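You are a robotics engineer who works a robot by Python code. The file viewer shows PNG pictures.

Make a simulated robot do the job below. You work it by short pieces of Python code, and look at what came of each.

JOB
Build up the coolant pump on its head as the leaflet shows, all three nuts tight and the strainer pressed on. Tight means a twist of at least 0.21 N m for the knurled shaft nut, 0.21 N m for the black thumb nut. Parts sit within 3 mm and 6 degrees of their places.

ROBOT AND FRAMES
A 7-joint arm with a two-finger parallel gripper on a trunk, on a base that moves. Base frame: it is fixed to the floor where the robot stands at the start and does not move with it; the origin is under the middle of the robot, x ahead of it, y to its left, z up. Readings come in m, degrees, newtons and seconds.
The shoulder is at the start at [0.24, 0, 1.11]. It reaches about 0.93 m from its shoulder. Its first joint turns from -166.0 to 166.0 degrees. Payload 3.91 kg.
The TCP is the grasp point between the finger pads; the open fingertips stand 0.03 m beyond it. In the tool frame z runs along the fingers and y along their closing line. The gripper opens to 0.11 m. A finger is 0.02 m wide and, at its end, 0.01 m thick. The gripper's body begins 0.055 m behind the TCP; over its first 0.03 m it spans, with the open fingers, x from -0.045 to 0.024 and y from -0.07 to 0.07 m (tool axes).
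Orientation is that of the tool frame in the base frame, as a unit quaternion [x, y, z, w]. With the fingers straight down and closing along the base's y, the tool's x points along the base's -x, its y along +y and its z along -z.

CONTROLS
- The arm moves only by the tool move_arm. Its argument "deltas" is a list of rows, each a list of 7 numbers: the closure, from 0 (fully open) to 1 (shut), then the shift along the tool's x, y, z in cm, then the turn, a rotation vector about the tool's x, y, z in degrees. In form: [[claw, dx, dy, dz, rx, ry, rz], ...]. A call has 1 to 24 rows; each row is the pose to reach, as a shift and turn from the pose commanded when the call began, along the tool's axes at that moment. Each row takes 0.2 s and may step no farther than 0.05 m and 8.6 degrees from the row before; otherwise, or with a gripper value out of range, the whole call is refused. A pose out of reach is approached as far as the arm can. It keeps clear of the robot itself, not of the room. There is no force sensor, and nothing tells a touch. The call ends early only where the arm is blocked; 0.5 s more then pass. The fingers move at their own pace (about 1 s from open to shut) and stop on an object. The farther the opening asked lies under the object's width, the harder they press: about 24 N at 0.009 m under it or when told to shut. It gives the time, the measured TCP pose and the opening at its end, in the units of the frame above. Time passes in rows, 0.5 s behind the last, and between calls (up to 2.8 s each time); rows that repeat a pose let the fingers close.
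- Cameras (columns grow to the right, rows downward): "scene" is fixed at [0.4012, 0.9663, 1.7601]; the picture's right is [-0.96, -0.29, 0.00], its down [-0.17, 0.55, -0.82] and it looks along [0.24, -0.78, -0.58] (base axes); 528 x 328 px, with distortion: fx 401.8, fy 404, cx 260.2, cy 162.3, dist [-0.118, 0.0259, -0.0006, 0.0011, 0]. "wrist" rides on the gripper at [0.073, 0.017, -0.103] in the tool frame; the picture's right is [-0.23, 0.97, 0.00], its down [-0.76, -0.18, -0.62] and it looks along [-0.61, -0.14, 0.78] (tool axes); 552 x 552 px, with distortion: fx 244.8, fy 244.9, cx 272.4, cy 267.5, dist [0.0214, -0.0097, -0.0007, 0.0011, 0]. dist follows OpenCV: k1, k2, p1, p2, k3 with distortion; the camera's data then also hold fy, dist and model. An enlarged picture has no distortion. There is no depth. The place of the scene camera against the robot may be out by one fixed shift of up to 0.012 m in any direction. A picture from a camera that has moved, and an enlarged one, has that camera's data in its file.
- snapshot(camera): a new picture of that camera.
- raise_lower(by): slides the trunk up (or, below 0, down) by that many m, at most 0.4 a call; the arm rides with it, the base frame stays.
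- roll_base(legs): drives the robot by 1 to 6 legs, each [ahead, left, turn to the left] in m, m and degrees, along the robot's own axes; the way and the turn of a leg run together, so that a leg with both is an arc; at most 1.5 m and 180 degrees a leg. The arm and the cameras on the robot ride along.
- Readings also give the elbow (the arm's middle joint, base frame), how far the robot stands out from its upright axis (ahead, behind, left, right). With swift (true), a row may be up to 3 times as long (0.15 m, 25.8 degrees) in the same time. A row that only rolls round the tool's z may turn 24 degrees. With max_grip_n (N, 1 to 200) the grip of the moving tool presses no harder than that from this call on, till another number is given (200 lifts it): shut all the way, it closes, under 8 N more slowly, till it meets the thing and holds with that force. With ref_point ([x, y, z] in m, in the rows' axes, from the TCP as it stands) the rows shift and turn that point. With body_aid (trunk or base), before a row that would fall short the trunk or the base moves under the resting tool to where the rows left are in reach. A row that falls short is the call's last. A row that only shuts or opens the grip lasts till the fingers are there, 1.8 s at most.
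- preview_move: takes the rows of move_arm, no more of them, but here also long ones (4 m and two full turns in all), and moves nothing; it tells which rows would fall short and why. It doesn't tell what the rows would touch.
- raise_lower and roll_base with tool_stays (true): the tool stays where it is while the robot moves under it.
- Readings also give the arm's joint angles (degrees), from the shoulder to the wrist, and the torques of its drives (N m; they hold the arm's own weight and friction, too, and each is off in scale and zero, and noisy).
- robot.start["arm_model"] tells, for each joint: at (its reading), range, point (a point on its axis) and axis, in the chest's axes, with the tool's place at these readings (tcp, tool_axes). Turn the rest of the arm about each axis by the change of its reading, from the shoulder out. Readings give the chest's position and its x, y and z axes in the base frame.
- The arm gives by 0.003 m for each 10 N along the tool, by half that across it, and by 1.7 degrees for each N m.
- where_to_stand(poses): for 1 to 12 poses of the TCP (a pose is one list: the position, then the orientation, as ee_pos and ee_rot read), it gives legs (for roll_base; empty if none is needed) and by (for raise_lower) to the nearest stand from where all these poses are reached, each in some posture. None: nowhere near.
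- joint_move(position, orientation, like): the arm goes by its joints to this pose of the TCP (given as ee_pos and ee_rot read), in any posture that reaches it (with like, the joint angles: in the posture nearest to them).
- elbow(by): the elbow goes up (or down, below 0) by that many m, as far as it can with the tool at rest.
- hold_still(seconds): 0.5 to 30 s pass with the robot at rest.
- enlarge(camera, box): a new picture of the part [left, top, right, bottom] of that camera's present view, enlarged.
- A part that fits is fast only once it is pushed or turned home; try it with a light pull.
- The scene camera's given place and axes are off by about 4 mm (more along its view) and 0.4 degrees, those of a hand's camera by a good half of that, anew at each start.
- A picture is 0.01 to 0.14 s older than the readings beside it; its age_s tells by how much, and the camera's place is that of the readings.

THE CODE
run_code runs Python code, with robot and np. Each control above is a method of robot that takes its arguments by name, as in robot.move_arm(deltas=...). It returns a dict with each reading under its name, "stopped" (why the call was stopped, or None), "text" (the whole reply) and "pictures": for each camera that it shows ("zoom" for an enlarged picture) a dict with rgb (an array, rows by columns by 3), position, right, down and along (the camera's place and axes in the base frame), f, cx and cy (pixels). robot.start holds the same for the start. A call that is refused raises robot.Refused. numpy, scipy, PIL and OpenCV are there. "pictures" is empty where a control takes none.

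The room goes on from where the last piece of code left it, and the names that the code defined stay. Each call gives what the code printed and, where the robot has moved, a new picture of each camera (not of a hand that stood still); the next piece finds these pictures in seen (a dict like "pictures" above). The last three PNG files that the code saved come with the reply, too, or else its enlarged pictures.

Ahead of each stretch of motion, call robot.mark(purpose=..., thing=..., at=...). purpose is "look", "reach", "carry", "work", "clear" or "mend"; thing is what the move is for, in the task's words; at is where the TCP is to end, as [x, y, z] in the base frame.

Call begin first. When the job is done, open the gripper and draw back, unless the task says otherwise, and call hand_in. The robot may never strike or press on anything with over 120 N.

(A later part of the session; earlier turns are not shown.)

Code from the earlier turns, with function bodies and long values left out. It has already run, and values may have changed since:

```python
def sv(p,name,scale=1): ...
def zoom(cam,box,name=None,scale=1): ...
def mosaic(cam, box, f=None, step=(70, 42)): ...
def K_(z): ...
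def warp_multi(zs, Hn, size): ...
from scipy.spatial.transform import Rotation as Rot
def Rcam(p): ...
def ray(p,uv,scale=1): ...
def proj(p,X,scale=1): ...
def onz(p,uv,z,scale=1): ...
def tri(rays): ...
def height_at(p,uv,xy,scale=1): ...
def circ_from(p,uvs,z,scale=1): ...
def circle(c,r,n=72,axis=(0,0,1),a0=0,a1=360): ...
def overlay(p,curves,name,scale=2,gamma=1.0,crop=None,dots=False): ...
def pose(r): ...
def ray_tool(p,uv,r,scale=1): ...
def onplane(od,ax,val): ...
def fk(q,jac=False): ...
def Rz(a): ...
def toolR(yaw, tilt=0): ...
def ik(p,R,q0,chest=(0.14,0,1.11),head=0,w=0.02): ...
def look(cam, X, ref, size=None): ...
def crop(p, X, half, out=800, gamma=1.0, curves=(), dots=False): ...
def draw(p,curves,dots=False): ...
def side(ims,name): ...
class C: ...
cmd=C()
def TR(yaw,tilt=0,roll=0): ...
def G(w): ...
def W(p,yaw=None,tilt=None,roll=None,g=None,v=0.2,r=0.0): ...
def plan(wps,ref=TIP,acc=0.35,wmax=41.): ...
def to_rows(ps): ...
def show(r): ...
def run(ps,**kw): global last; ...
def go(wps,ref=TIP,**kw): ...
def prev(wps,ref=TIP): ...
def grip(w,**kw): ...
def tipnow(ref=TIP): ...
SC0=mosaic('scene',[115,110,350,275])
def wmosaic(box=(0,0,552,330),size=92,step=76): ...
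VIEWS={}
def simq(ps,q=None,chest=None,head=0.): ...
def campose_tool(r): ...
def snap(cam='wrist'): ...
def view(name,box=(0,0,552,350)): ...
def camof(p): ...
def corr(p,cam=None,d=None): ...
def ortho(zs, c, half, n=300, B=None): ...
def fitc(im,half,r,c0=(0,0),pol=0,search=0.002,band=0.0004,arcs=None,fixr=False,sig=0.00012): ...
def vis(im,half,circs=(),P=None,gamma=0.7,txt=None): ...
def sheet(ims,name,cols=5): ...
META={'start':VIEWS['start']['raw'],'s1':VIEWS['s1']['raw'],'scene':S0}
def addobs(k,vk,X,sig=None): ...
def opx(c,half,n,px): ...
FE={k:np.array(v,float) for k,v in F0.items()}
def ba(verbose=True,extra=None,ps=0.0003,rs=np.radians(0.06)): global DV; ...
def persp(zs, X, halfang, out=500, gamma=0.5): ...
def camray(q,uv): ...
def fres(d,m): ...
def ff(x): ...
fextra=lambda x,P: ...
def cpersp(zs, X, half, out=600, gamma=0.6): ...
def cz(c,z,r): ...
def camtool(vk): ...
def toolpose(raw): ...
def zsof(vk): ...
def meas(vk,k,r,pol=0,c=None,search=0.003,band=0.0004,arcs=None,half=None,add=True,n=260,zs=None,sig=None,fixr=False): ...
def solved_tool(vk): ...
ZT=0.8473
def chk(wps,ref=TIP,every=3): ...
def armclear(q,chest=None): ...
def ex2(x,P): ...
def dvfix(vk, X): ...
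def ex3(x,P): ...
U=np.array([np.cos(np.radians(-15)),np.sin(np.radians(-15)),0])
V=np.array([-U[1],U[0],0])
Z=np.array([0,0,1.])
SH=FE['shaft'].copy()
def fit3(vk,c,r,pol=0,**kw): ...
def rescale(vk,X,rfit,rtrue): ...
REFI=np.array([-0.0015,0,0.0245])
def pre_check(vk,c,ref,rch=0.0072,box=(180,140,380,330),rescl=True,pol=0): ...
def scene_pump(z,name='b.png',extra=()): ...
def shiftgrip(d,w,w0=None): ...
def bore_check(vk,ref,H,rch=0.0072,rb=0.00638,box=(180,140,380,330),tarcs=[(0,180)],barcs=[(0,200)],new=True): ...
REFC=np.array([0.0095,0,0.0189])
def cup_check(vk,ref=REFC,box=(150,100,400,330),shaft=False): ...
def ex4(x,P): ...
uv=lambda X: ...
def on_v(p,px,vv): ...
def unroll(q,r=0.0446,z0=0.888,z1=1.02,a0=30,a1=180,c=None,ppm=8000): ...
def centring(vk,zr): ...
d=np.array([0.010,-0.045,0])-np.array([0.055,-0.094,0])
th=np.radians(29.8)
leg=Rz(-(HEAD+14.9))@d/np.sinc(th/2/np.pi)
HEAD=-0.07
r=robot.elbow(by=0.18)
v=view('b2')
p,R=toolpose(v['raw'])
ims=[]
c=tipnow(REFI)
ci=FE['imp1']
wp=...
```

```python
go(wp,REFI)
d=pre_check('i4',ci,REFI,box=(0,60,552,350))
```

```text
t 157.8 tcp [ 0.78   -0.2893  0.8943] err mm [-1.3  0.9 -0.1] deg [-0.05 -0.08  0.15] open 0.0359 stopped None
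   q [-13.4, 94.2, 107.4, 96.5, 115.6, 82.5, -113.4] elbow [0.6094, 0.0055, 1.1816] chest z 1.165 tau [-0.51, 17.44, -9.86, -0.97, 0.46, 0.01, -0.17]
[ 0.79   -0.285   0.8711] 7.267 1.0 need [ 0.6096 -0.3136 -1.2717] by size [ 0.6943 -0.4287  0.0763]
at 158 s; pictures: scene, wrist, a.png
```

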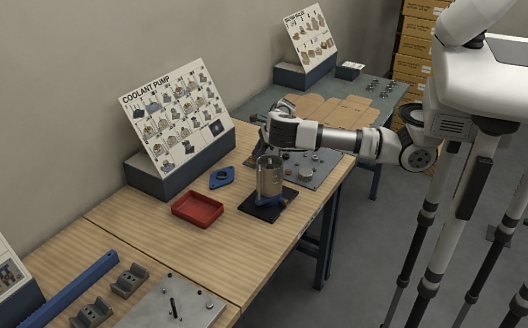

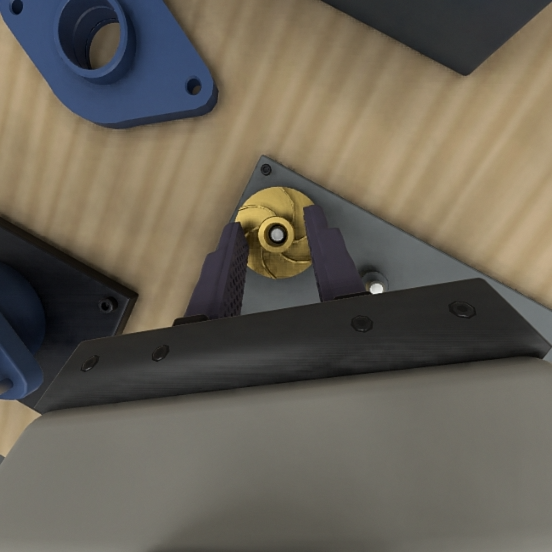

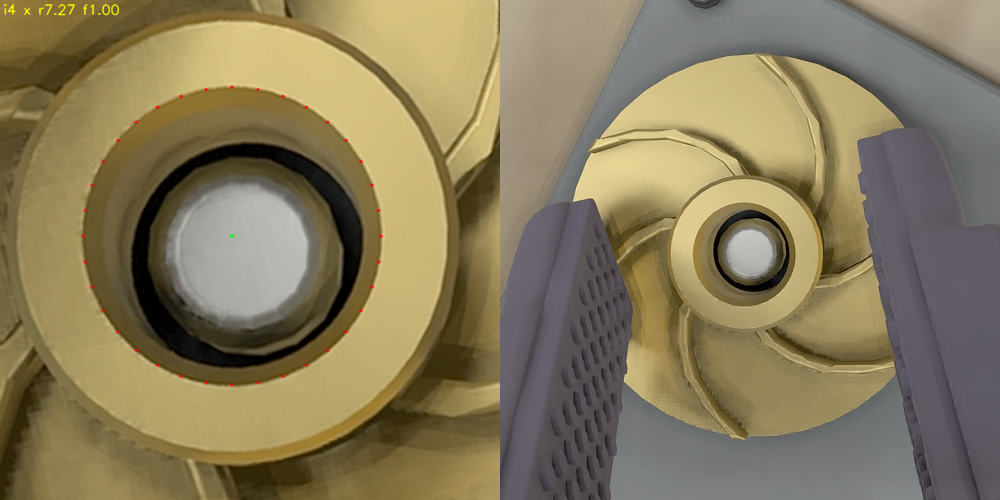

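```python
grip(0.010)
robot.mark(purpose='carry',thing='fourth impeller',at=list(np.array([*SH[:2],1.004])-TR(345,29)@REFI))
c=tipnow(REFI); ax=np.array([0.6752,-0.0789])
wp=[W(c+[0,0,0.014],v=0.06,r=0.001),W(c+[0,0,0.07],v=0.15,r=0.03),W([0.73,-0.22,1.070],yaw=360,r=0.05),W([*ax,1.066],yaw=345,r=0.012),W([*ax,1.044],v=0.08)]
go(wp,REFI)
Xt,Xb,Xs=bore_check('p19',REFI,0.016)
VIEWS['p19']['zs']=wmosaic((160,0,552,330))
```

```text
t 158.6 tcp [ 0.7798 -0.2893  0.8947] err mm [-1.5  0.9  0.3] deg [-0.05 -0.08  0.15] open 0.0212 stopped None
   q [-13.4, 94.2, 107.3, 96.5, 115.6, 82.6, -113.4] elbow [0.6094, 0.0055, 1.1816] chest z 1.165 tau [-0.39, 17.63, -9.56, -1.38, 0.35, 0.07, -0.14]
t 161.8 tcp [ 0.6654 -0.0761  1.0644] err mm [ 0.4  0.1 -1.8] deg [0.23 0.37 0.09] open 0.0212 stopped None
   q [-69.6, 100.9, 79.0, 136.9, 98.4, 73.0, -57.2] elbow [0.4025, 0.2688, 1.2384] chest z 1.1649 tau [-0.62, 11.35, -9.7, -2.46, 0.58, -0.52, -0.21]
top [ 0.6765 -0.0798  1.0432] in tool [-0.001   0.0002  0.0249] bottom-top [ -0.144    0.0289 -15.    ] target [ 0.6756 -0.0799  1.0177] offset to target [ -0.7679  -0.2072 -10.4613] 0.9 0.8656716417910447 0.9333333333333333
at 162 s; pictures: scene, wrist, a.png
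```

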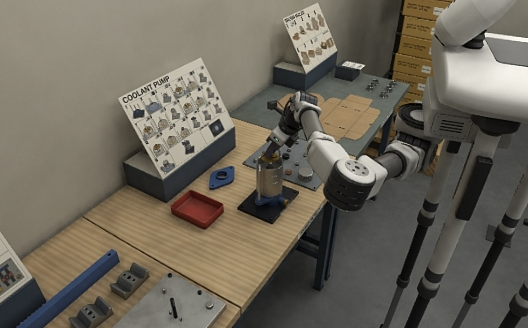

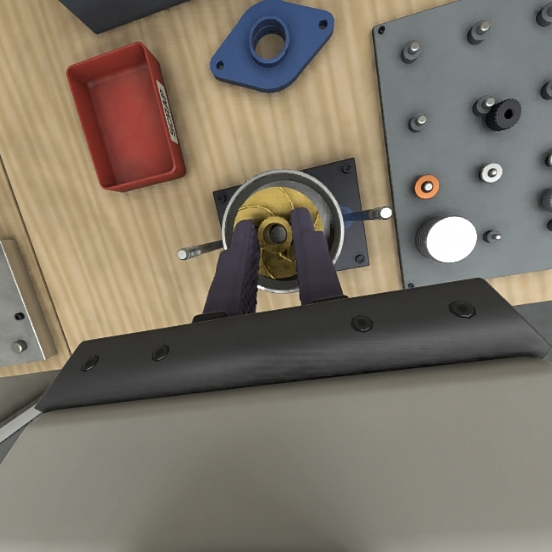

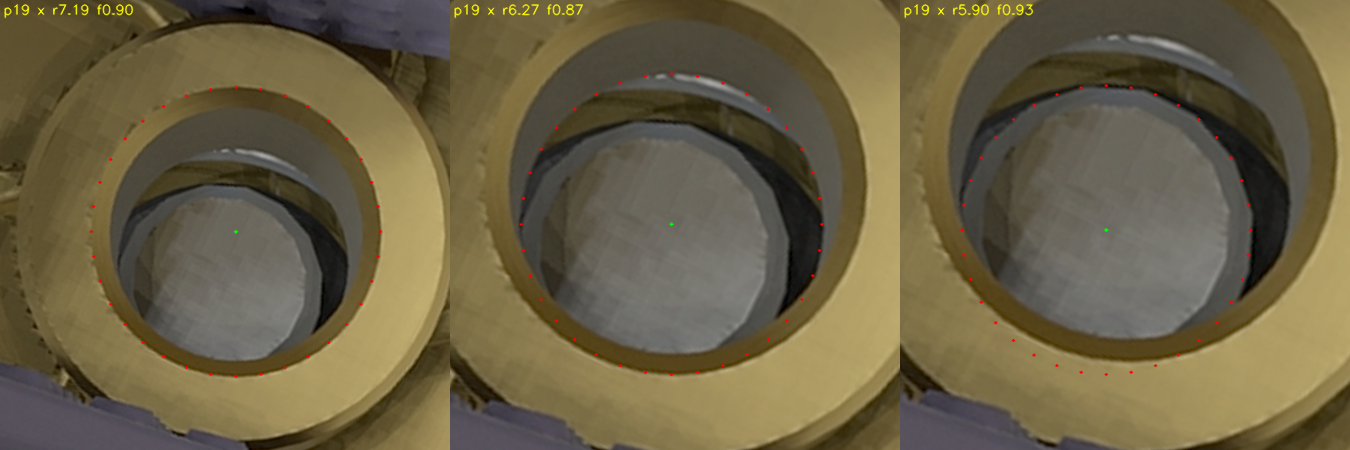

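```python
c=tipnow(REFI); cx=c[:2]+[-0.00085,-0.0002]
go([W([*cx,1.037],v=0.02),W([*cx,1.015],v=0.03),W([*cx,1.0041],v=0.03)],REFI)
robot.mark(purpose='clear',thing='fourth impeller',at=list(cmd.p-0.03*U+0.05*Z))
grip(0.032)
cu=FE['cu']
qs=[cpersp(SC0,cu-[0,0,0.006],0.02,600,0.8),cpersp(VIEWS['s5']['zs'],cu-[0,0,0.006],0.02,600,0.8),cpersp(VIEWS['p19']['zs'],cu-[0,0,0.006],0.02,600,0.8)]
side([draw(q,[cz(cu,0.858,0.0145),cz(cu,0.8553,0.0145),cz(cu,0.858,0.0068)],True) for q in qs],'a.png')
w1=FE['w1']
qs=[cpersp(SC0,w1-[0,0,0.006],0.02,600,0.8),cpersp(VIEWS['s1']['zs'],w1-[0,0,0.006],0.02,600,0.8),cpersp(VIEWS['b2']['zs'],w1-[0,0,0.006],0.02,600,0.8)]
side([draw(q,[cz(w1,0.858,0.011),cz(w1,0.8553,0.011),cz(w1,0.858,0.0048)],True) for q in qs],'b.png')
```

```text
t 163.8 tcp [ 0.6637 -0.0766  1.025 ] err mm [-0.4 -0.2 -1.3] deg [0.2  0.37 0.2 ] open 0.0212 stopped None
   q [-69.1, 98.5, 85.3, 138.4, 105.3, 71.1, -59.4] elbow [0.4095, 0.2708, 1.2223] chest z 1.1649 tau [-0.75, 11.26, -9.23, -1.76, 0.55, -0.56, -0.19]
t 164.5 tcp [ 0.6636 -0.0765  1.025 ] err mm [-0.5 -0.1 -1.3] deg [0.2  0.37 0.2 ] open 0.0324 stopped None
   q [-69.1, 98.5, 85.3, 138.4, 105.3, 71.1, -59.4] elbow [0.4095, 0.2708, 1.2223] chest z 1.1649 tau [-0.29, 11.74, -9.18, -1.82, 0.46, -0.46, -0.16]
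at 165 s; pictures: scene, wrist, a.png, b.png
```

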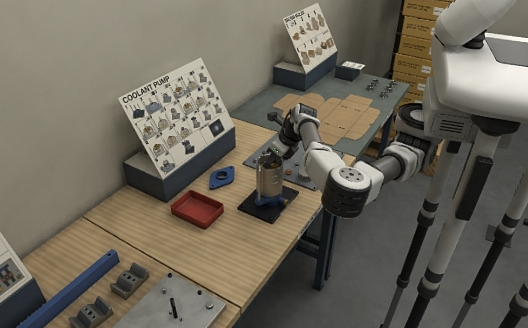

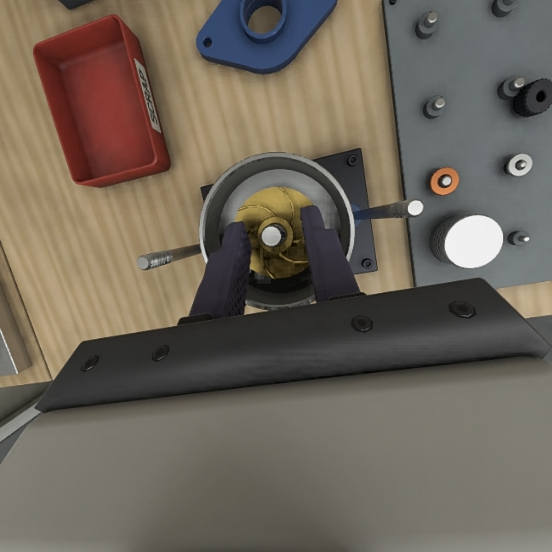

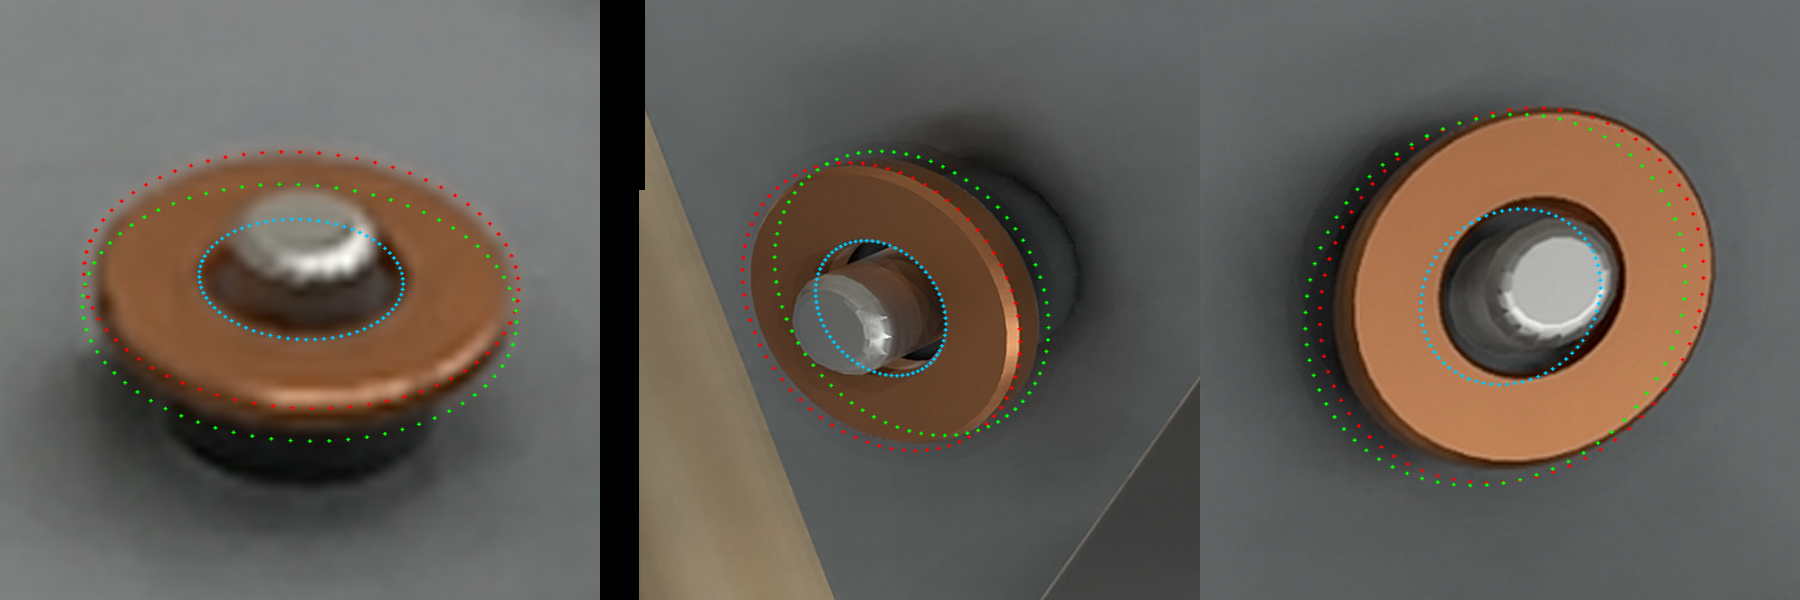

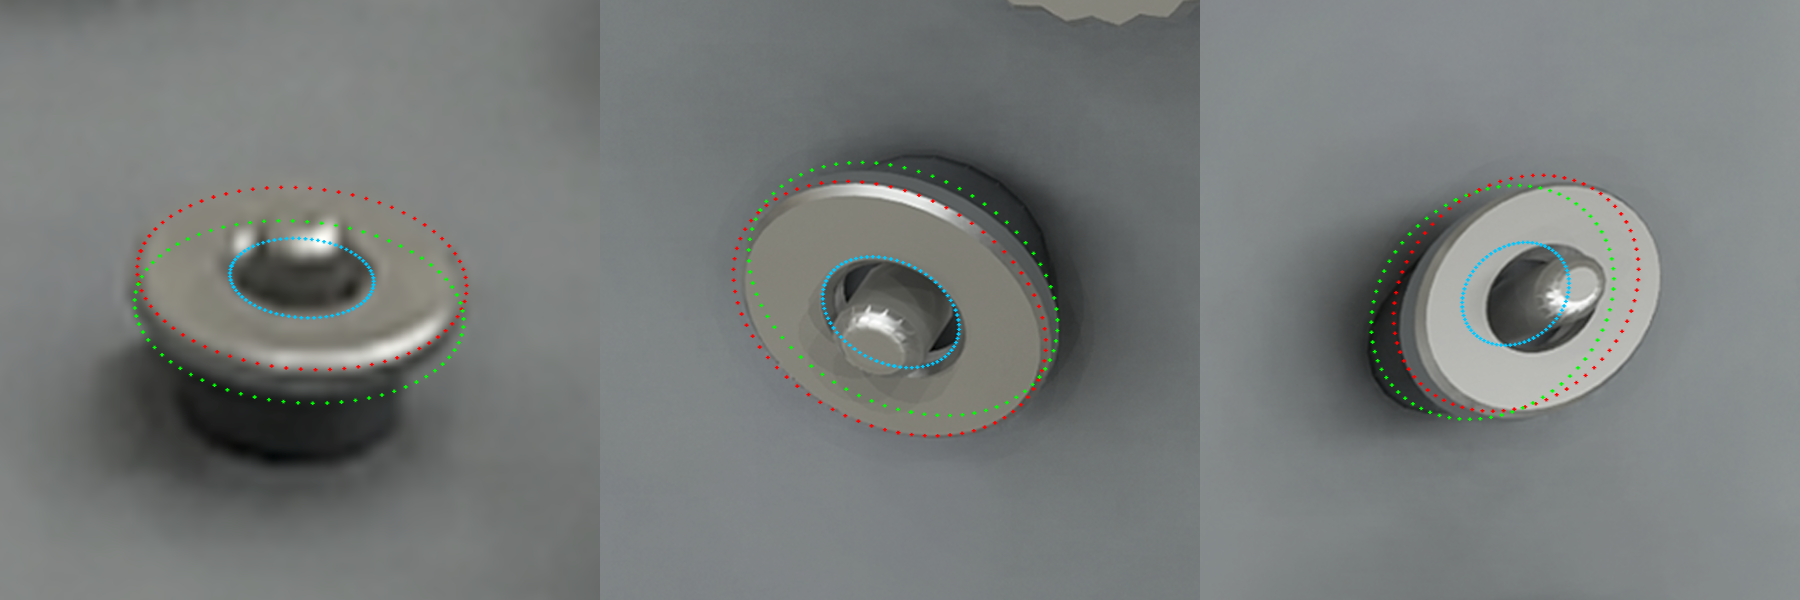

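```python
REFW=np.array([-0.003,0,0.024]); cw=np.array([*FE['cu'][:2],0.8583])
c=tipnow(REFW)
wp=[W(c-0.028*U+0.052*Z,r=0.012,v=0.15),W(c-0.030*U-0.165*V+0.045*Z,yaw=352,g=G(0.042),r=0.04),W(cw+[0,0,0.06],yaw=355,r=0.025),W(cw+[0,0,0.015],v=0.1),W(cw+[0,0,0.001],v=0.05)]
chk(wp,REFW,every=2)
robot.mark(purpose='reach',thing='copper washer',at=list(cw-TR(355,29)@REFW))
go(wp,REFW)
d=pre_check('w1',cw,REFW,rch=0.0134,box=(100,100,552,350))
scene_pump(0.98,'b.png',extra=[cz(SH,1.0085,0.0446),cz(SH,1.0033,0.0107)]);
```

```text
0 [ 0.661 -0.076  1.032] [-70.  99.  84. 139. 105.  71. -59.] [0.405 0.274 1.222] clear 0.220
2 [ 0.639 -0.071  1.073] [-73. 101.  76. 141.  97.  73. -58.] [0.384 0.28  1.243] clear 0.265
4 [ 0.617 -0.14   1.075] [-60. 106.  76. 143.  98.  77. -77.] [0.449 0.235 1.273] clear 0.261
6 [ 0.598 -0.213  1.068] [-44. 111.  80. 141.  99.  81. -94.] [0.514 0.16  1.298] clear 0.269
8 [ 0.616 -0.238  1.002] [ -35.  108.   94.  138.  110.   79. -102.] [0.55  0.121 1.274] clear 0.214
10 [ 0.636 -0.246  0.936] [ -30.  103.  105.  134.  121.   76. -105.] [0.571 0.103 1.235] clear 0.158
12 [ 0.637 -0.246  0.897] [ -29.   99.  110.  132.  127.   75. -107.] [0.578 0.096 1.21 ] clear 0.135
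14 [ 0.637 -0.246  0.882] [ -28.   98.  112.  131.  129.   75. -108.] [0.581 0.094 1.2  ] clear 0.128
15 rows: every row is in reach
t 167.9 tcp [ 0.638  -0.2476  0.8813] err mm [ 0.9 -1.4 -0.4] deg [ 0.16  0.25 -0.17] open 0.0423 stopped None
   q [-29.8, 93.3, 110.0, 131.2, 130.2, 78.6, -104.7] elbow [0.5795, 0.1043, 1.175] chest z 1.1658 tau [-0.89, 13.56, -9.03, 0.14, 0.49, -0.09, -0.12]
[ 0.6458 -0.2479  0.8583] 13.397 0.9444444444444444 need [-0.7048  0.0756 -1.2304] by size [-0.7059  0.0792 -1.2619]
at 168 s; pictures: scene, wrist, a.png, b.png
```

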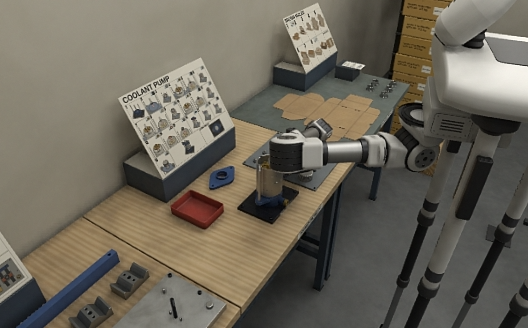

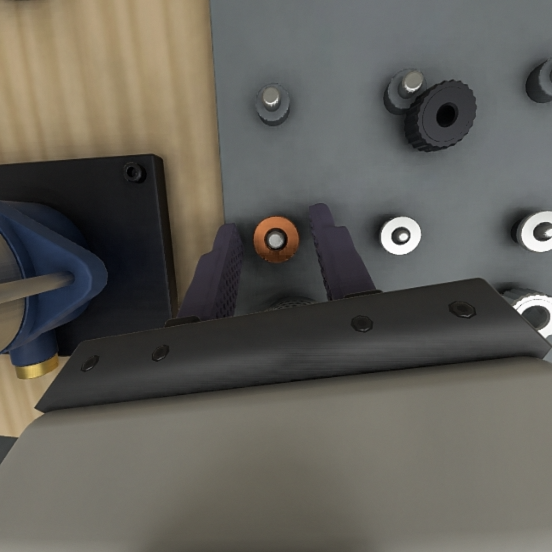

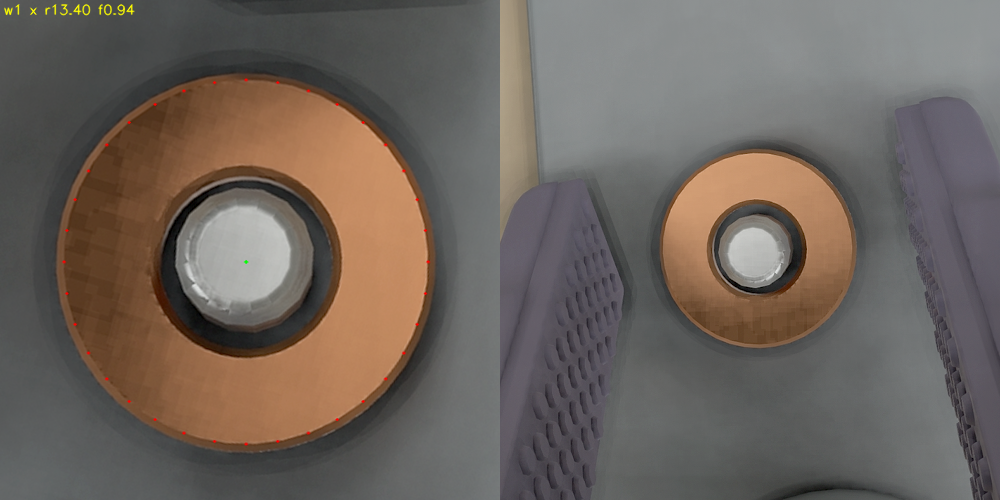

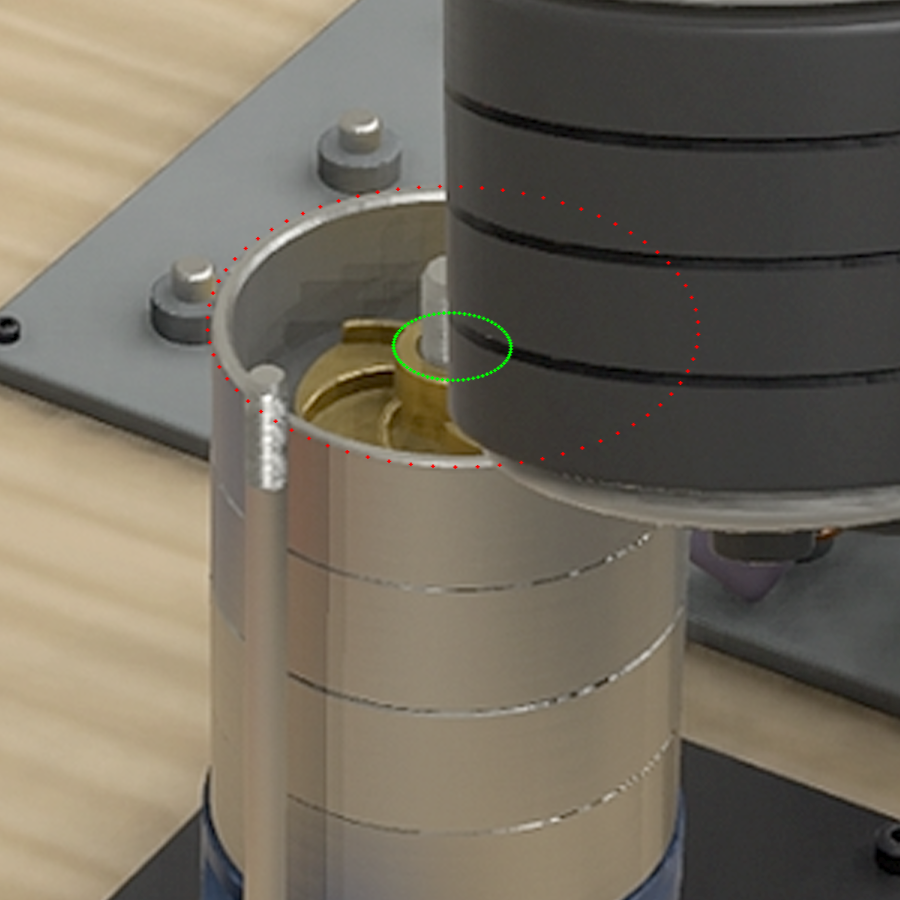

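```python
shiftgrip([-0.0007,0,-0.0008],0.017)
robot.mark(purpose='carry',thing='copper washer',at=list(np.array([*SH[:2],1.0065])-TR(345,29)@REFW))
c=tipnow(REFW); ax=np.array([0.6748,-0.0789])
wp=[W(c+[0,0,0.012],v=0.05,r=0.001),W(c+[0,0,0.08],v=0.15,r=0.03),W([0.648,-0.21,1.060],yaw=350,r=0.04),W([*ax,1.054],yaw=345,r=0.012),W([*ax,1.031],v=0.08)]
go(wp,REFW)
def washer_check(vk,ref,rtop,rb,tgt,rt,dz,box=(180,140,380,330),tarcs=[(-10,190)]):
    v=view(vk,box); META[vk]=v['raw']; p,R=toolpose(META[vk]); c=p+R@ref
    X,rr,f1,i1=fit3(vk,c,rtop,0,n=450,search=0.002,band=0.0002); Xt=rescale(vk,X,rr,rtop)
    Xb,r2,f2,i2=fit3(vk,Xt-[0,0,0.0024],rb,0,n=450,search=0.0006,band=0.0002,arcs=[(0,200)])
    Xs,r3,f3,i3=fit3(vk,[*Xb[:2],tgt[2]-dz],rt,0,n=450,search=0.0015,band=0.0002,arcs=tarcs,fixr=True)
    side([i1,i2,i3],'a.png')
    print('top',Xt,'in tool',R.T@(Xt-p),'bottom-top',(Xb-Xt)*1e3,'target',Xs,'offset to target',(Xs-Xb)*1e3,f1,f2,f3)
    return Xt,Xb,Xs
Xt,Xb,Xs=washer_check('p20',REFW,0.0134,0.0064,SH,0.0059,0.0025)
```

```text
t 168.8 tcp [ 0.6361 -0.2459  0.8814] err mm [-0.3  0.3  0.5] deg [ 0.16  0.25 -0.17] open 0.0265 stopped None
   q [-29.8, 93.2, 110.2, 131.2, 130.3, 78.6, -104.8] elbow [0.5786, 0.1034, 1.1736] chest z 1.1658 tau [-0.37, 13.1, -9.11, 0.37, 0.53, -0.02, -0.13]
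t 171.8 tcp [ 0.667  -0.0777  1.0532] err mm [ 0.9 -1.1 -0.2] deg [0.33 0.1  0.  ] open 0.0265 stopped None
   q [-68.8, 98.8, 80.7, 137.1, 101.4, 73.6, -57.7] elbow [0.4094, 0.2699, 1.227] chest z 1.1662 tau [-0.3, 10.97, -8.84, -2.21, 0.55, -0.49, -0.2]
top [ 0.6763 -0.0799  1.0308] in tool [-0.0033  0.0002  0.0242] bottom-top [-0.0811  0.0951 -2.4   ] target [ 0.6753 -0.0791  1.0177] offset to target [ -0.9227   0.7546 -10.6142] 0.8777777777777778 0.6865671641791045 0.835820895522388
at 172 s; pictures: scene, wrist, a.png
```

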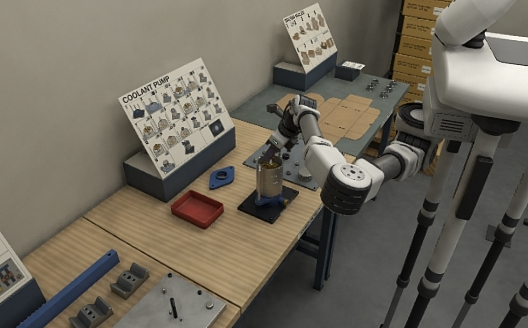

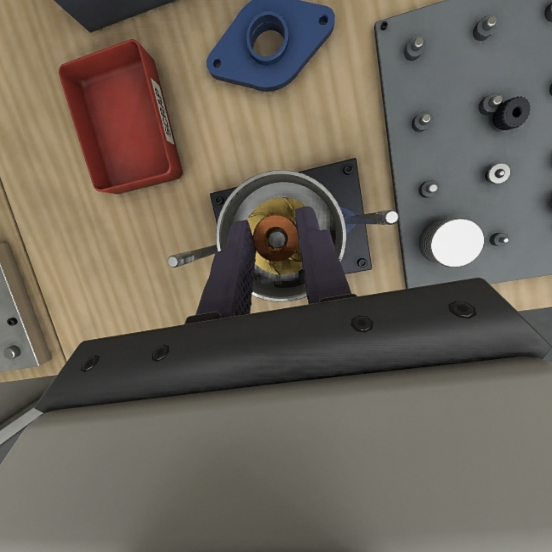

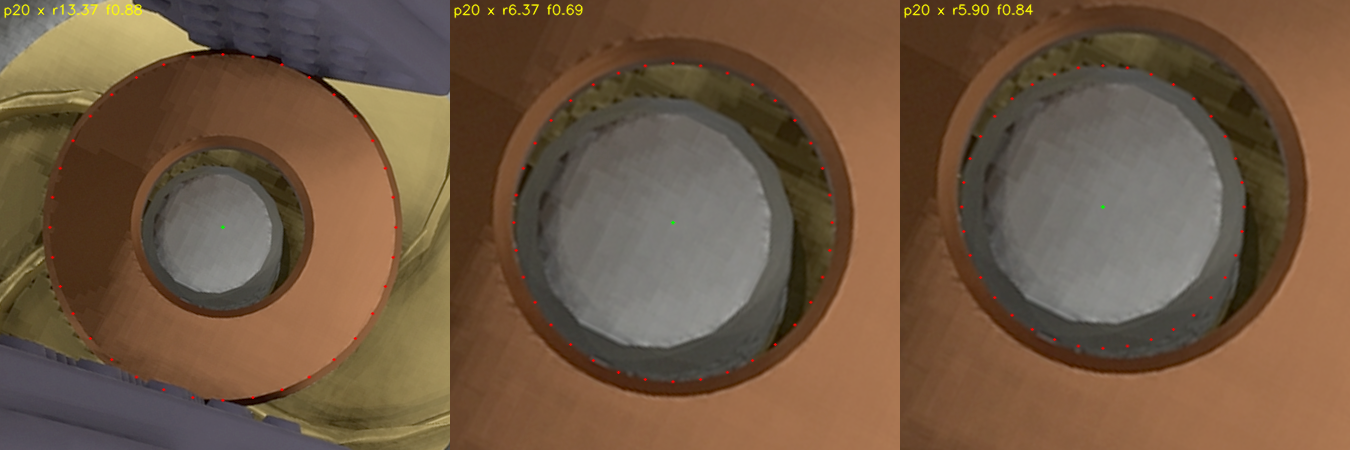

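```python
c=tipnow(REFW); cx=c[:2]+[-0.00095,0.0007]
go([W([*cx,1.028],v=0.015),W([*cx,1.0072],v=0.025)],REFW)
robot.mark(purpose='clear',thing='copper washer',at=list(cmd.p-0.02*U+0.05*Z))
grip(0.038)
kn=FE['kn']; tn1=FE['tn1']
qs=[cpersp(SC0,kn-[0,0,0.008],0.022,600,0.8),cpersp(VIEWS['s1']['zs'],kn-[0,0,0.008],0.022,600,0.8),cpersp(VIEWS['b2']['zs'],kn-[0,0,0.008],0.022,600,0.8)]
side([draw(q,[cz(kn,kn[2],0.014),cz(kn,ZT,0.014)],True) for q in qs],'a.png')
qs=[cpersp(SC0,tn1-[0,0,0.008],0.022,600,0.5),cpersp(VIEWS['s1']['zs'],tn1-[0,0,0.008],0.022,600,0.5),cpersp(VIEWS['s2']['zs'],tn1-[0,0,0.008],0.022,600,0.5)]
side([draw(q,[cz(tn1,tn1[2],0.015),cz(tn1,ZT,0.015)],True) for q in qs],'b.png')
scene_pump(0.99,'c.png',extra=[cz(SH,1.0063,0.014)]);
```

```text
t 173.3 tcp [ 0.6667 -0.077   1.0285] err mm [ 1.6 -1.1 -1.1] deg [0.33 0.1  0.  ] open 0.0264 stopped None
   q [-68.9, 97.3, 84.5, 138.1, 105.6, 72.4, -58.8] elbow [0.4119, 0.2717, 1.2127] chest z 1.1662 tau [-0.79, 11.44, -9.1, -1.55, 0.32, -0.43, -0.18]
t 174.1 tcp [ 0.6666 -0.0769  1.0284] err mm [ 1.5 -1.  -1.2] deg [0.18 0.01 0.09] open 0.0374 stopped None
   q [-69.0, 97.1, 84.5, 138.2, 105.6, 72.2, -58.7] elbow [0.4101, 0.2745, 1.2158] chest z 1.1661 tau [-0.26, 12.02, -9.23, -1.99, 0.43, -0.43, -0.16]
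at 174 s; pictures: scene, wrist, a.png, b.png, c.png
```

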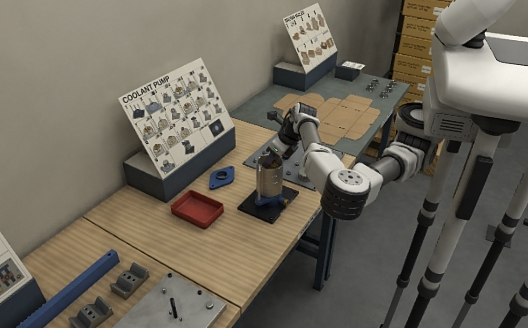

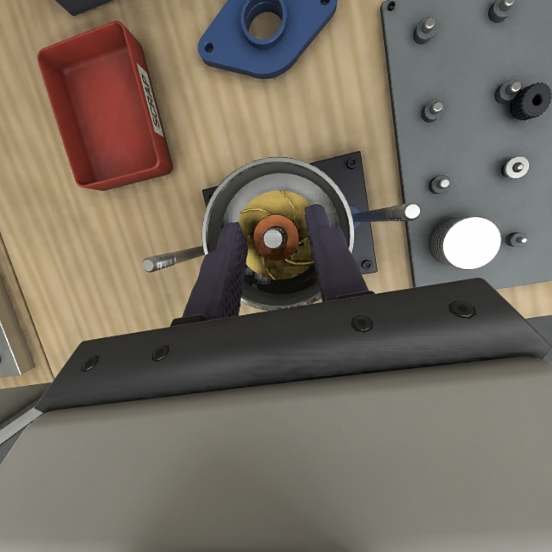

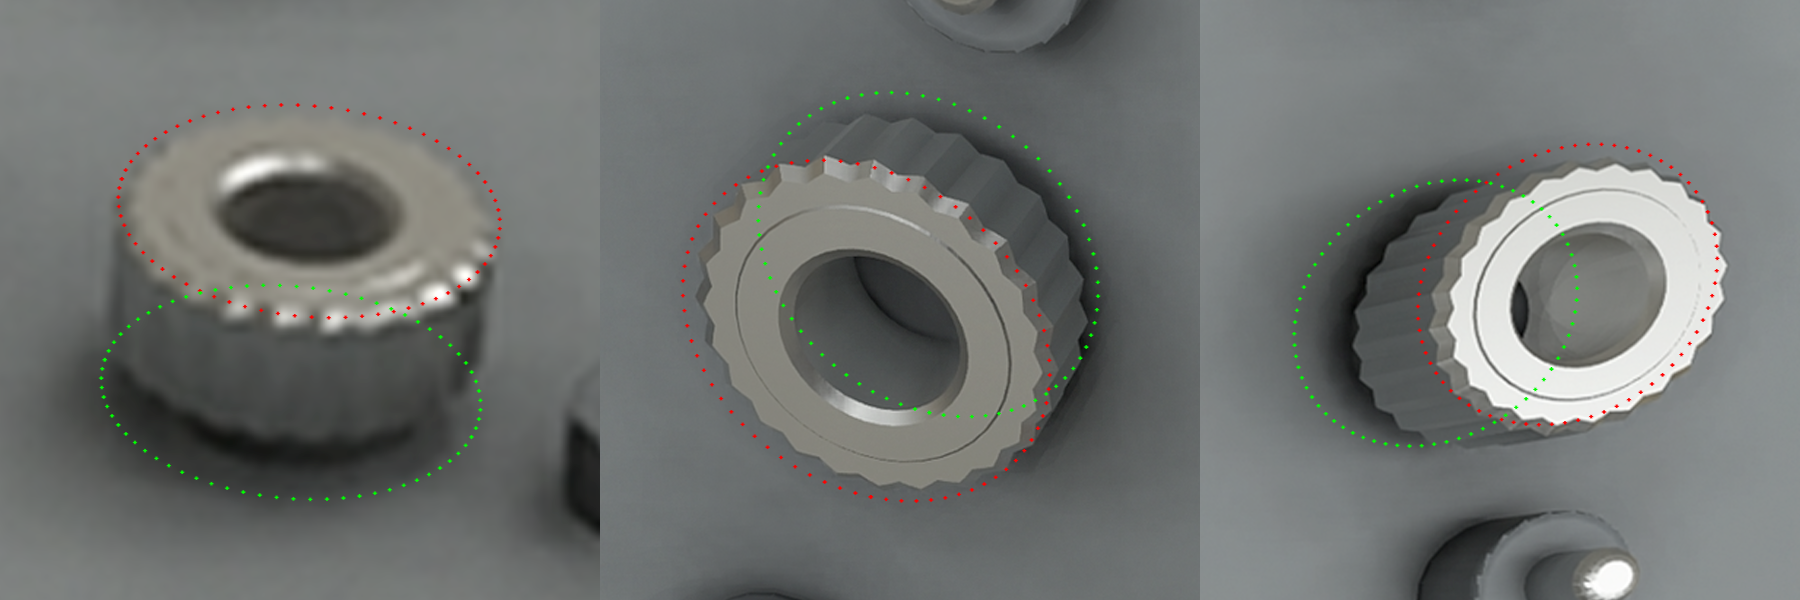

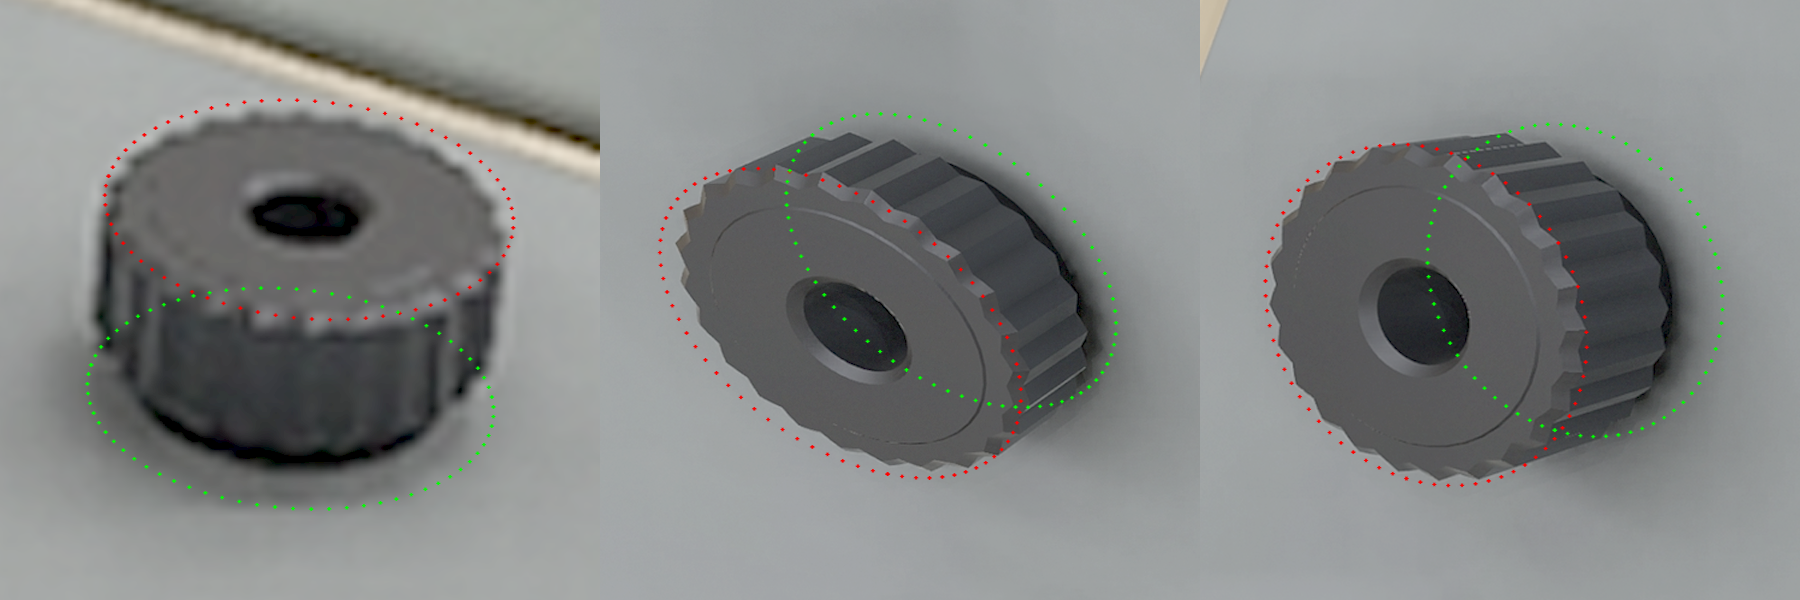

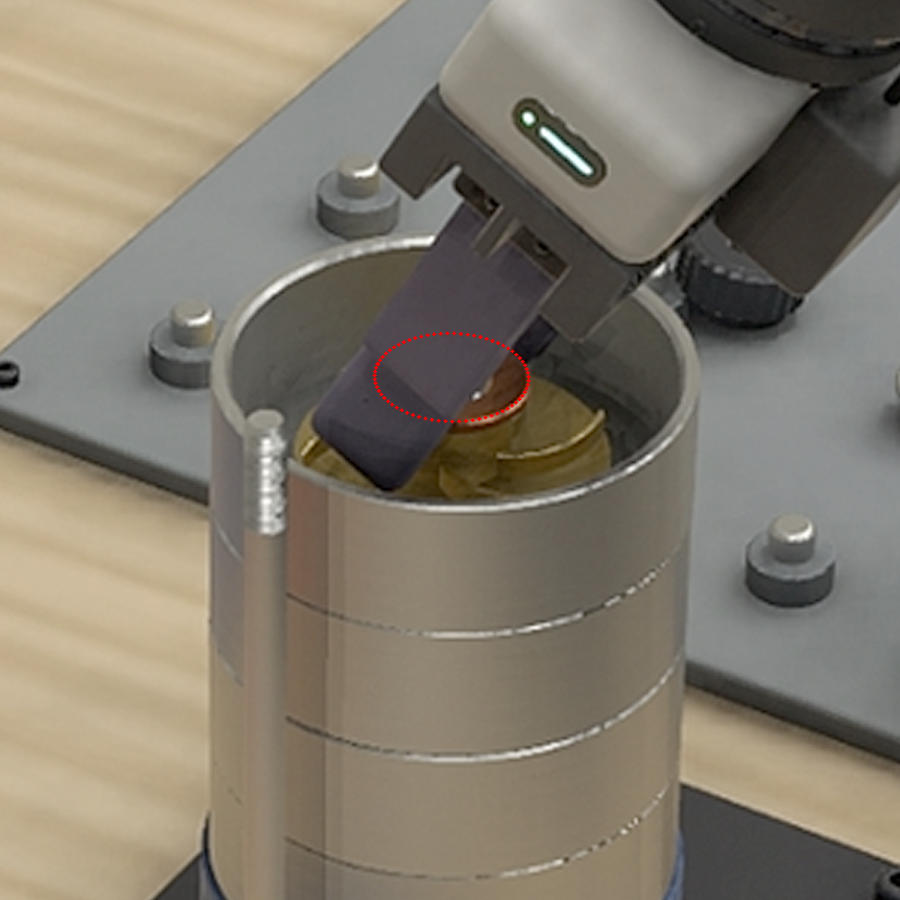

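```python
REFN=np.array([0,0,0.0185]); kn=np.array([0.5662,-0.3686,0.8633])
c=tipnow(REFN)
wp=[W(c-0.022*U+0.050*Z,r=0.012,v=0.15),W([0.61,-0.24,1.04],yaw=362,tilt=14,g=G(0.044),r=0.05),W(kn+[0,0,0.06],yaw=378,tilt=0,r=0.025),W(kn+[0,0,0.014],v=0.1)]
chk(wp,REFN,every=3)
robot.mark(purpose='reach',thing='knurled shaft nut',at=list(kn-TR(378,0)@REFN))
go(wp,REFN)
d=pre_check('n1',kn,REFN,rch=0.0072,box=(0,0,552,350))
```

```text
0 [ 0.663 -0.075  1.036] [-70.  97.  83. 139. 105.  72. -58.] [0.407 0.275 1.217] clear 0.222
3 [ 0.634 -0.112  1.074] [-63. 104.  76. 139.  95.  79. -69.] [0.436 0.249 1.259] clear 0.255
6 [ 0.609 -0.222  1.057] [-39. 109.  82. 131.  87.  84. -95.] [0.537 0.137 1.285] clear 0.251
9 [ 0.584 -0.312  0.993] [ -20.  104.   93.  122.   85.   83. -112.] [0.59  0.04  1.252] clear 0.206
12 [ 0.566 -0.369  0.92 ] [ -10.   96.  101.  114.   88.   78. -121.] [ 0.609 -0.017  1.2  ] clear 0.152
14 [ 0.566 -0.369  0.896] [ -10.   95.  103.  113.   91.   76. -121.] [ 0.61  -0.02   1.187] clear 0.137
15 rows: every row is in reach
t 177.5 tcp [ 0.5678 -0.3698  0.8954] err mm [ 1.6 -1.2 -0.4] deg [ 0.1   0.13 -0.05] open 0.0436 stopped None
   q [-9.5, 94.9, 103.3, 112.9, 90.5, 75.9, -120.8] elbow [0.6093, -0.0237, 1.1891] chest z 1.1661 tau [-0.2, 14.88, -9.88, -0.94, -0.06, -0.07, -0.15]
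[ 0.5661 -0.3696  0.8633] 7.294 1.0 need [ -0.7409   0.64   -14.9443] by size [  0.217    0.7168 -13.2183]
at 178 s; pictures: scene, wrist, a.png
```

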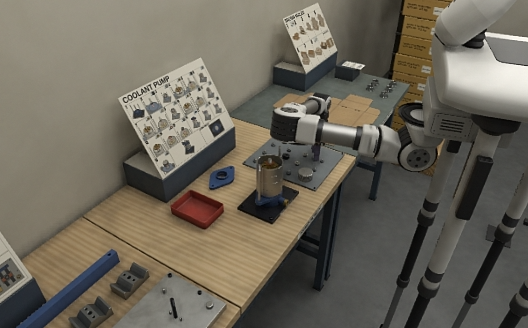

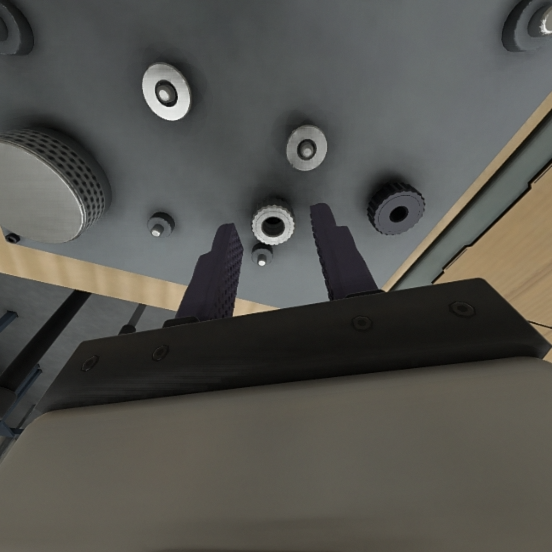

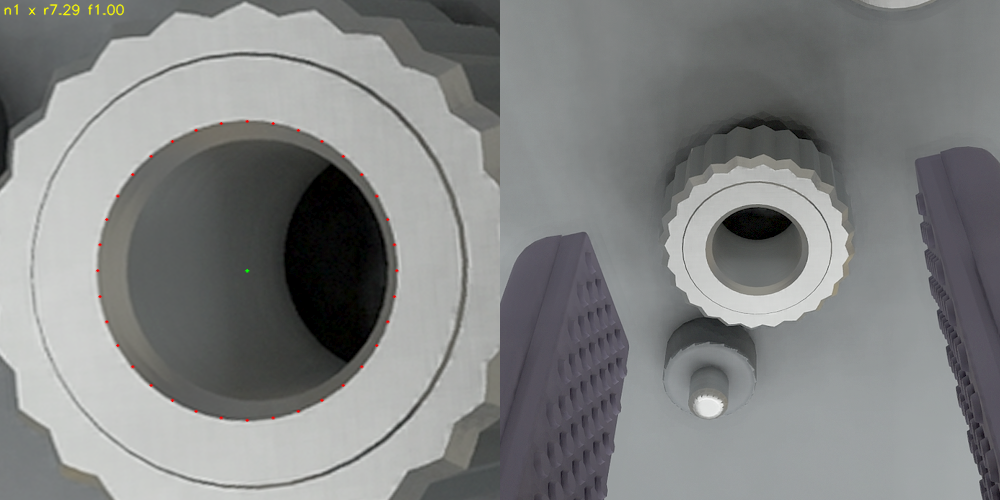

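```python
ims=[]
for k,r_ in(('pegA',0.0016),('pegB',0.0016),('w1',0.0016),('w2',0.0016),('kn',0.00725),('tn1',0.0052)):
    ims.append(meas('n1',k,r_,0,search=0.002,band=0.0002)); print(k,(meas.last[0]-FE[k])*1e3,meas.last[1:])
for vk,ks in(('b2',(('rodL',0.003,-1),('rodR',0.003,-1),('shaft',0.00495,-1),('kn',0.0072,0),('covR',0.0054,0),('covL',0.0054,0),('cu',0.0033,0),('w2',0.0016,0),('w1',0.0016,0),('imp1',0.0072,0))),('b1',(('imp1',0.0072,0),('kn',0.0072,0),('tn1',0.0052,0),('covR',0.0054,0),('covL',0.0054,0)))):
    for k,r_,pol in ks: meas(vk,k,r_,pol,search=0.004 if vk=='b1' else 0.003,band=0.0003 if vk=='b2' else 0.0004)
sheet(ims,'a.png',6)
ba(extra=ex4,ps=0.0008,rs=np.radians(0.13),verbose=True)
p,R=solved_tool('n1'); print('need',(FE['kn']-(p+R@REFN))*1e3,(p-cmd.p)*1e3)
```

```text
pegA [-0.659  -0.3566  0.    ] (np.float64(0.0016940893503235054), 0.8555555555555555)
pegB [-0.0492 -0.3498  0.    ] (np.float64(0.0017629604450317383), 0.4)
w1 [ 0.3847 -1.2483  0.    ] (np.float64(0.0015945516438572614), 0.8666666666666667)
w2 [ 0.1977 -0.5614  0.    ] (np.float64(0.0017379261372487225), 0.9111111111111111)
kn [-0.1515 -1.0186  0.    ] (np.float64(0.007284073154138496), 1.0)
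tn1 [ 0.3379 -1.6834  0.    ] (np.float64(0.005241717776256193), 1.0)
wrist [-0.9307 -0.6034  3.3009] [ 0.1508 -0.1547  0.1961] sd [0.3635 0.4528 0.5923] [0.0819 0.0717 0.0866]
scene [10.0955 -0.8486  4.0841] [ 0.1578  0.2081 -0.1579] cost 24.441070807273952
covL [ 0.8914 -0.0879  0.8523] [0.9 0.8 1. ] [('p1', 0.5), ('scene', 0.6), ('b2', 0.1), ('b1', 0.2)]
covR [ 0.8661 -0.2132  0.8523] [0.7 0.7 1. ] [('p1', 0.0), ('scene', 0.3), ('b2', 0.2), ('b1', 0.1)]
cu [ 0.6459 -0.2474  0.8624] [0.4 0.4 0.8] [('start', 1.2), ('s1', 0.5), ('scene', 0.4), ('p1', 0.3), ('b2', 0.3)]
cupB [0.7878 0.2055 0.8695] [1.  1.1 1. ] [('p1', 0.3), ('scene', 0.5)]
cupC [0.6475 0.1438 0.8695] [0.8 1.  1. ] [('p1', 0.0), ('scene', 0.1)]
imp1 [ 0.7907 -0.286   0.8712] [0.6 0.5 0.9] [('s4', 0.1), ('p1', 0.1), ('scene', 0.7), ('b2', 0.2), ('b1', 0.4)]
imp2 [ 0.7728 -0.3537  0.8712] [0.6 0.5 0.9] [('s4', 0.3), ('p1', 0.2), ('scene', 0.8)]
imp3 [ 0.7548 -0.4213  0.8712] [0.6 0.6 0.9] [('s4', 0.2), ('scene', 0.8)]
imp4 [ 0.5119 -0.4226  0.8636] [0.4 0.5 0.9] [('s1', 0.3), ('s2', 0.4), ('start', 0.4)]
kn [ 0.5663 -0.3689  0.8636] [0.4 0.4 0.8] [('s1', 0.3), ('start', 0.2), ('n1', 0.5), ('b2', 0.4), ('b1', 0.1)]
pegA [ 0.5553 -0.2958  0.8626] [0.4 0.4 0.8] [('start', 0.7), ('scene', 0.5), ('s2', 0.4), ('s1', 1.4), ('p1', 0.7), ('n1', 0.9)]
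pegB [ 0.5374 -0.3635  0.8622] [0.4 0.4 0.8] [('start', 1.1), ('scene', 0.2), ('s1', 0.5), ('s2', 0.7), ('n1', 2.3)]
pegC [ 0.6644 -0.4698  0.8624] [0.6 0.6 0.9] [('start', 0.3), ('scene', 0.3), ('s2', 0.2)]
ps3 [ 0.5977 -0.1447  0.8572] [0.5 0.5 1. ] [('p1', 0.0), ('scene', 0.0)]
rodL [ 0.6918 -0.0175  1.0354] [0.6 0.7 0.9] [('p1', 1.1), ('scene', 0.3), ('b2', 0.5)]
rodR [ 0.6589 -0.141   1.0354] [0.5 0.5 0.9] [('p1', 0.4), ('scene', 0.8), ('b2', 0.1)]
scr1 [ 0.4668 -0.445   0.8504] [0.5 0.5 0.9] [('start', 0.9), ('scene', 0.2), ('s2', 0.5)]
scr2 [ 0.535  -0.19    0.8505] [0.4 0.5 0.9] [('s1', 0.1), ('scene', 0.3), ('p1', 0.2)]
scr3 [ 0.8285 -0.2683  0.8506] [0.7 0.7 0.9] [('p1', 0.5), ('scene', 0.9)]
shaft [ 0.6753 -0.0792  1.0205] [0.5 0.5 1. ] [('p1', 1.5), ('scene', 0.3), ('b2', 0.3)]
sl1 [ 0.518  -0.3215  0.8593] [0.5 0.4 1.9] [('s1', 0.0), ('s2', 0.0)]
sp1 [ 0.6823 -0.402   0.8675] [0.5 0.5 0.9] [('s4', 0.2), ('s1', 0.6), ('scene', 0.9)]
sp2 [ 0.7184 -0.268   0.8675] [0.5 0.5 0.9] [('s4', 0.1), ('p1', 0.1)]
tn1 [ 0.5804 -0.4414  0.8636] [0.5 0.5 0.9] [('s1', 0.2), ('s2', 0.4), ('n1', 0.4), ('b1', 0.0)]
w1 [ 0.6097 -0.3829  0.8622] [0.4 0.4 0.8] [('start', 0.4), ('s1', 1.3), ('scene', 1.0), ('n1', 0.7), ('b2', 0.2)]
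w2 [ 0.6277 -0.3152  0.8622] [0.4 0.4 0.8] [('start', 1.0), ('scene', 0.8), ('p1', 0.9), ('n1', 0.1), ('b2', 0.4)]
white [ 0.6361 -0.4397  0.8597] [0.5 0.5 0.9] [('s1', 0.5), ('start', 0.5), ('s4', 0.2)]
b1 [0.57 0.06 0.44] [ 0.03 -0.12 -0.05]
b2 [ 0.33  0.17 -0.75] [-0.   -0.07  0.08]
n1 [-0.4   0.38 -0.67] [0.   0.03 0.01]
p1 [ 0.28 -0.64  0.84] [-0.04  0.    0.  ]
s1 [-0.01 -0.46  0.04] [-0.03 -0.02  0.01]
s2 [-0.21  0.74  0.01] [ 0.03  0.03 -0.02]
s4 [-0.43 -0.36 -0.18] [-0.03  0.06  0.01]
start [-0.04  0.17  0.27] [-0.01  0.01  0.02]
need [ -0.0518   0.9284 -14.0513] [ 0.166  -1.2898  0.318 ]
at 178 s; pictures: a.png
```

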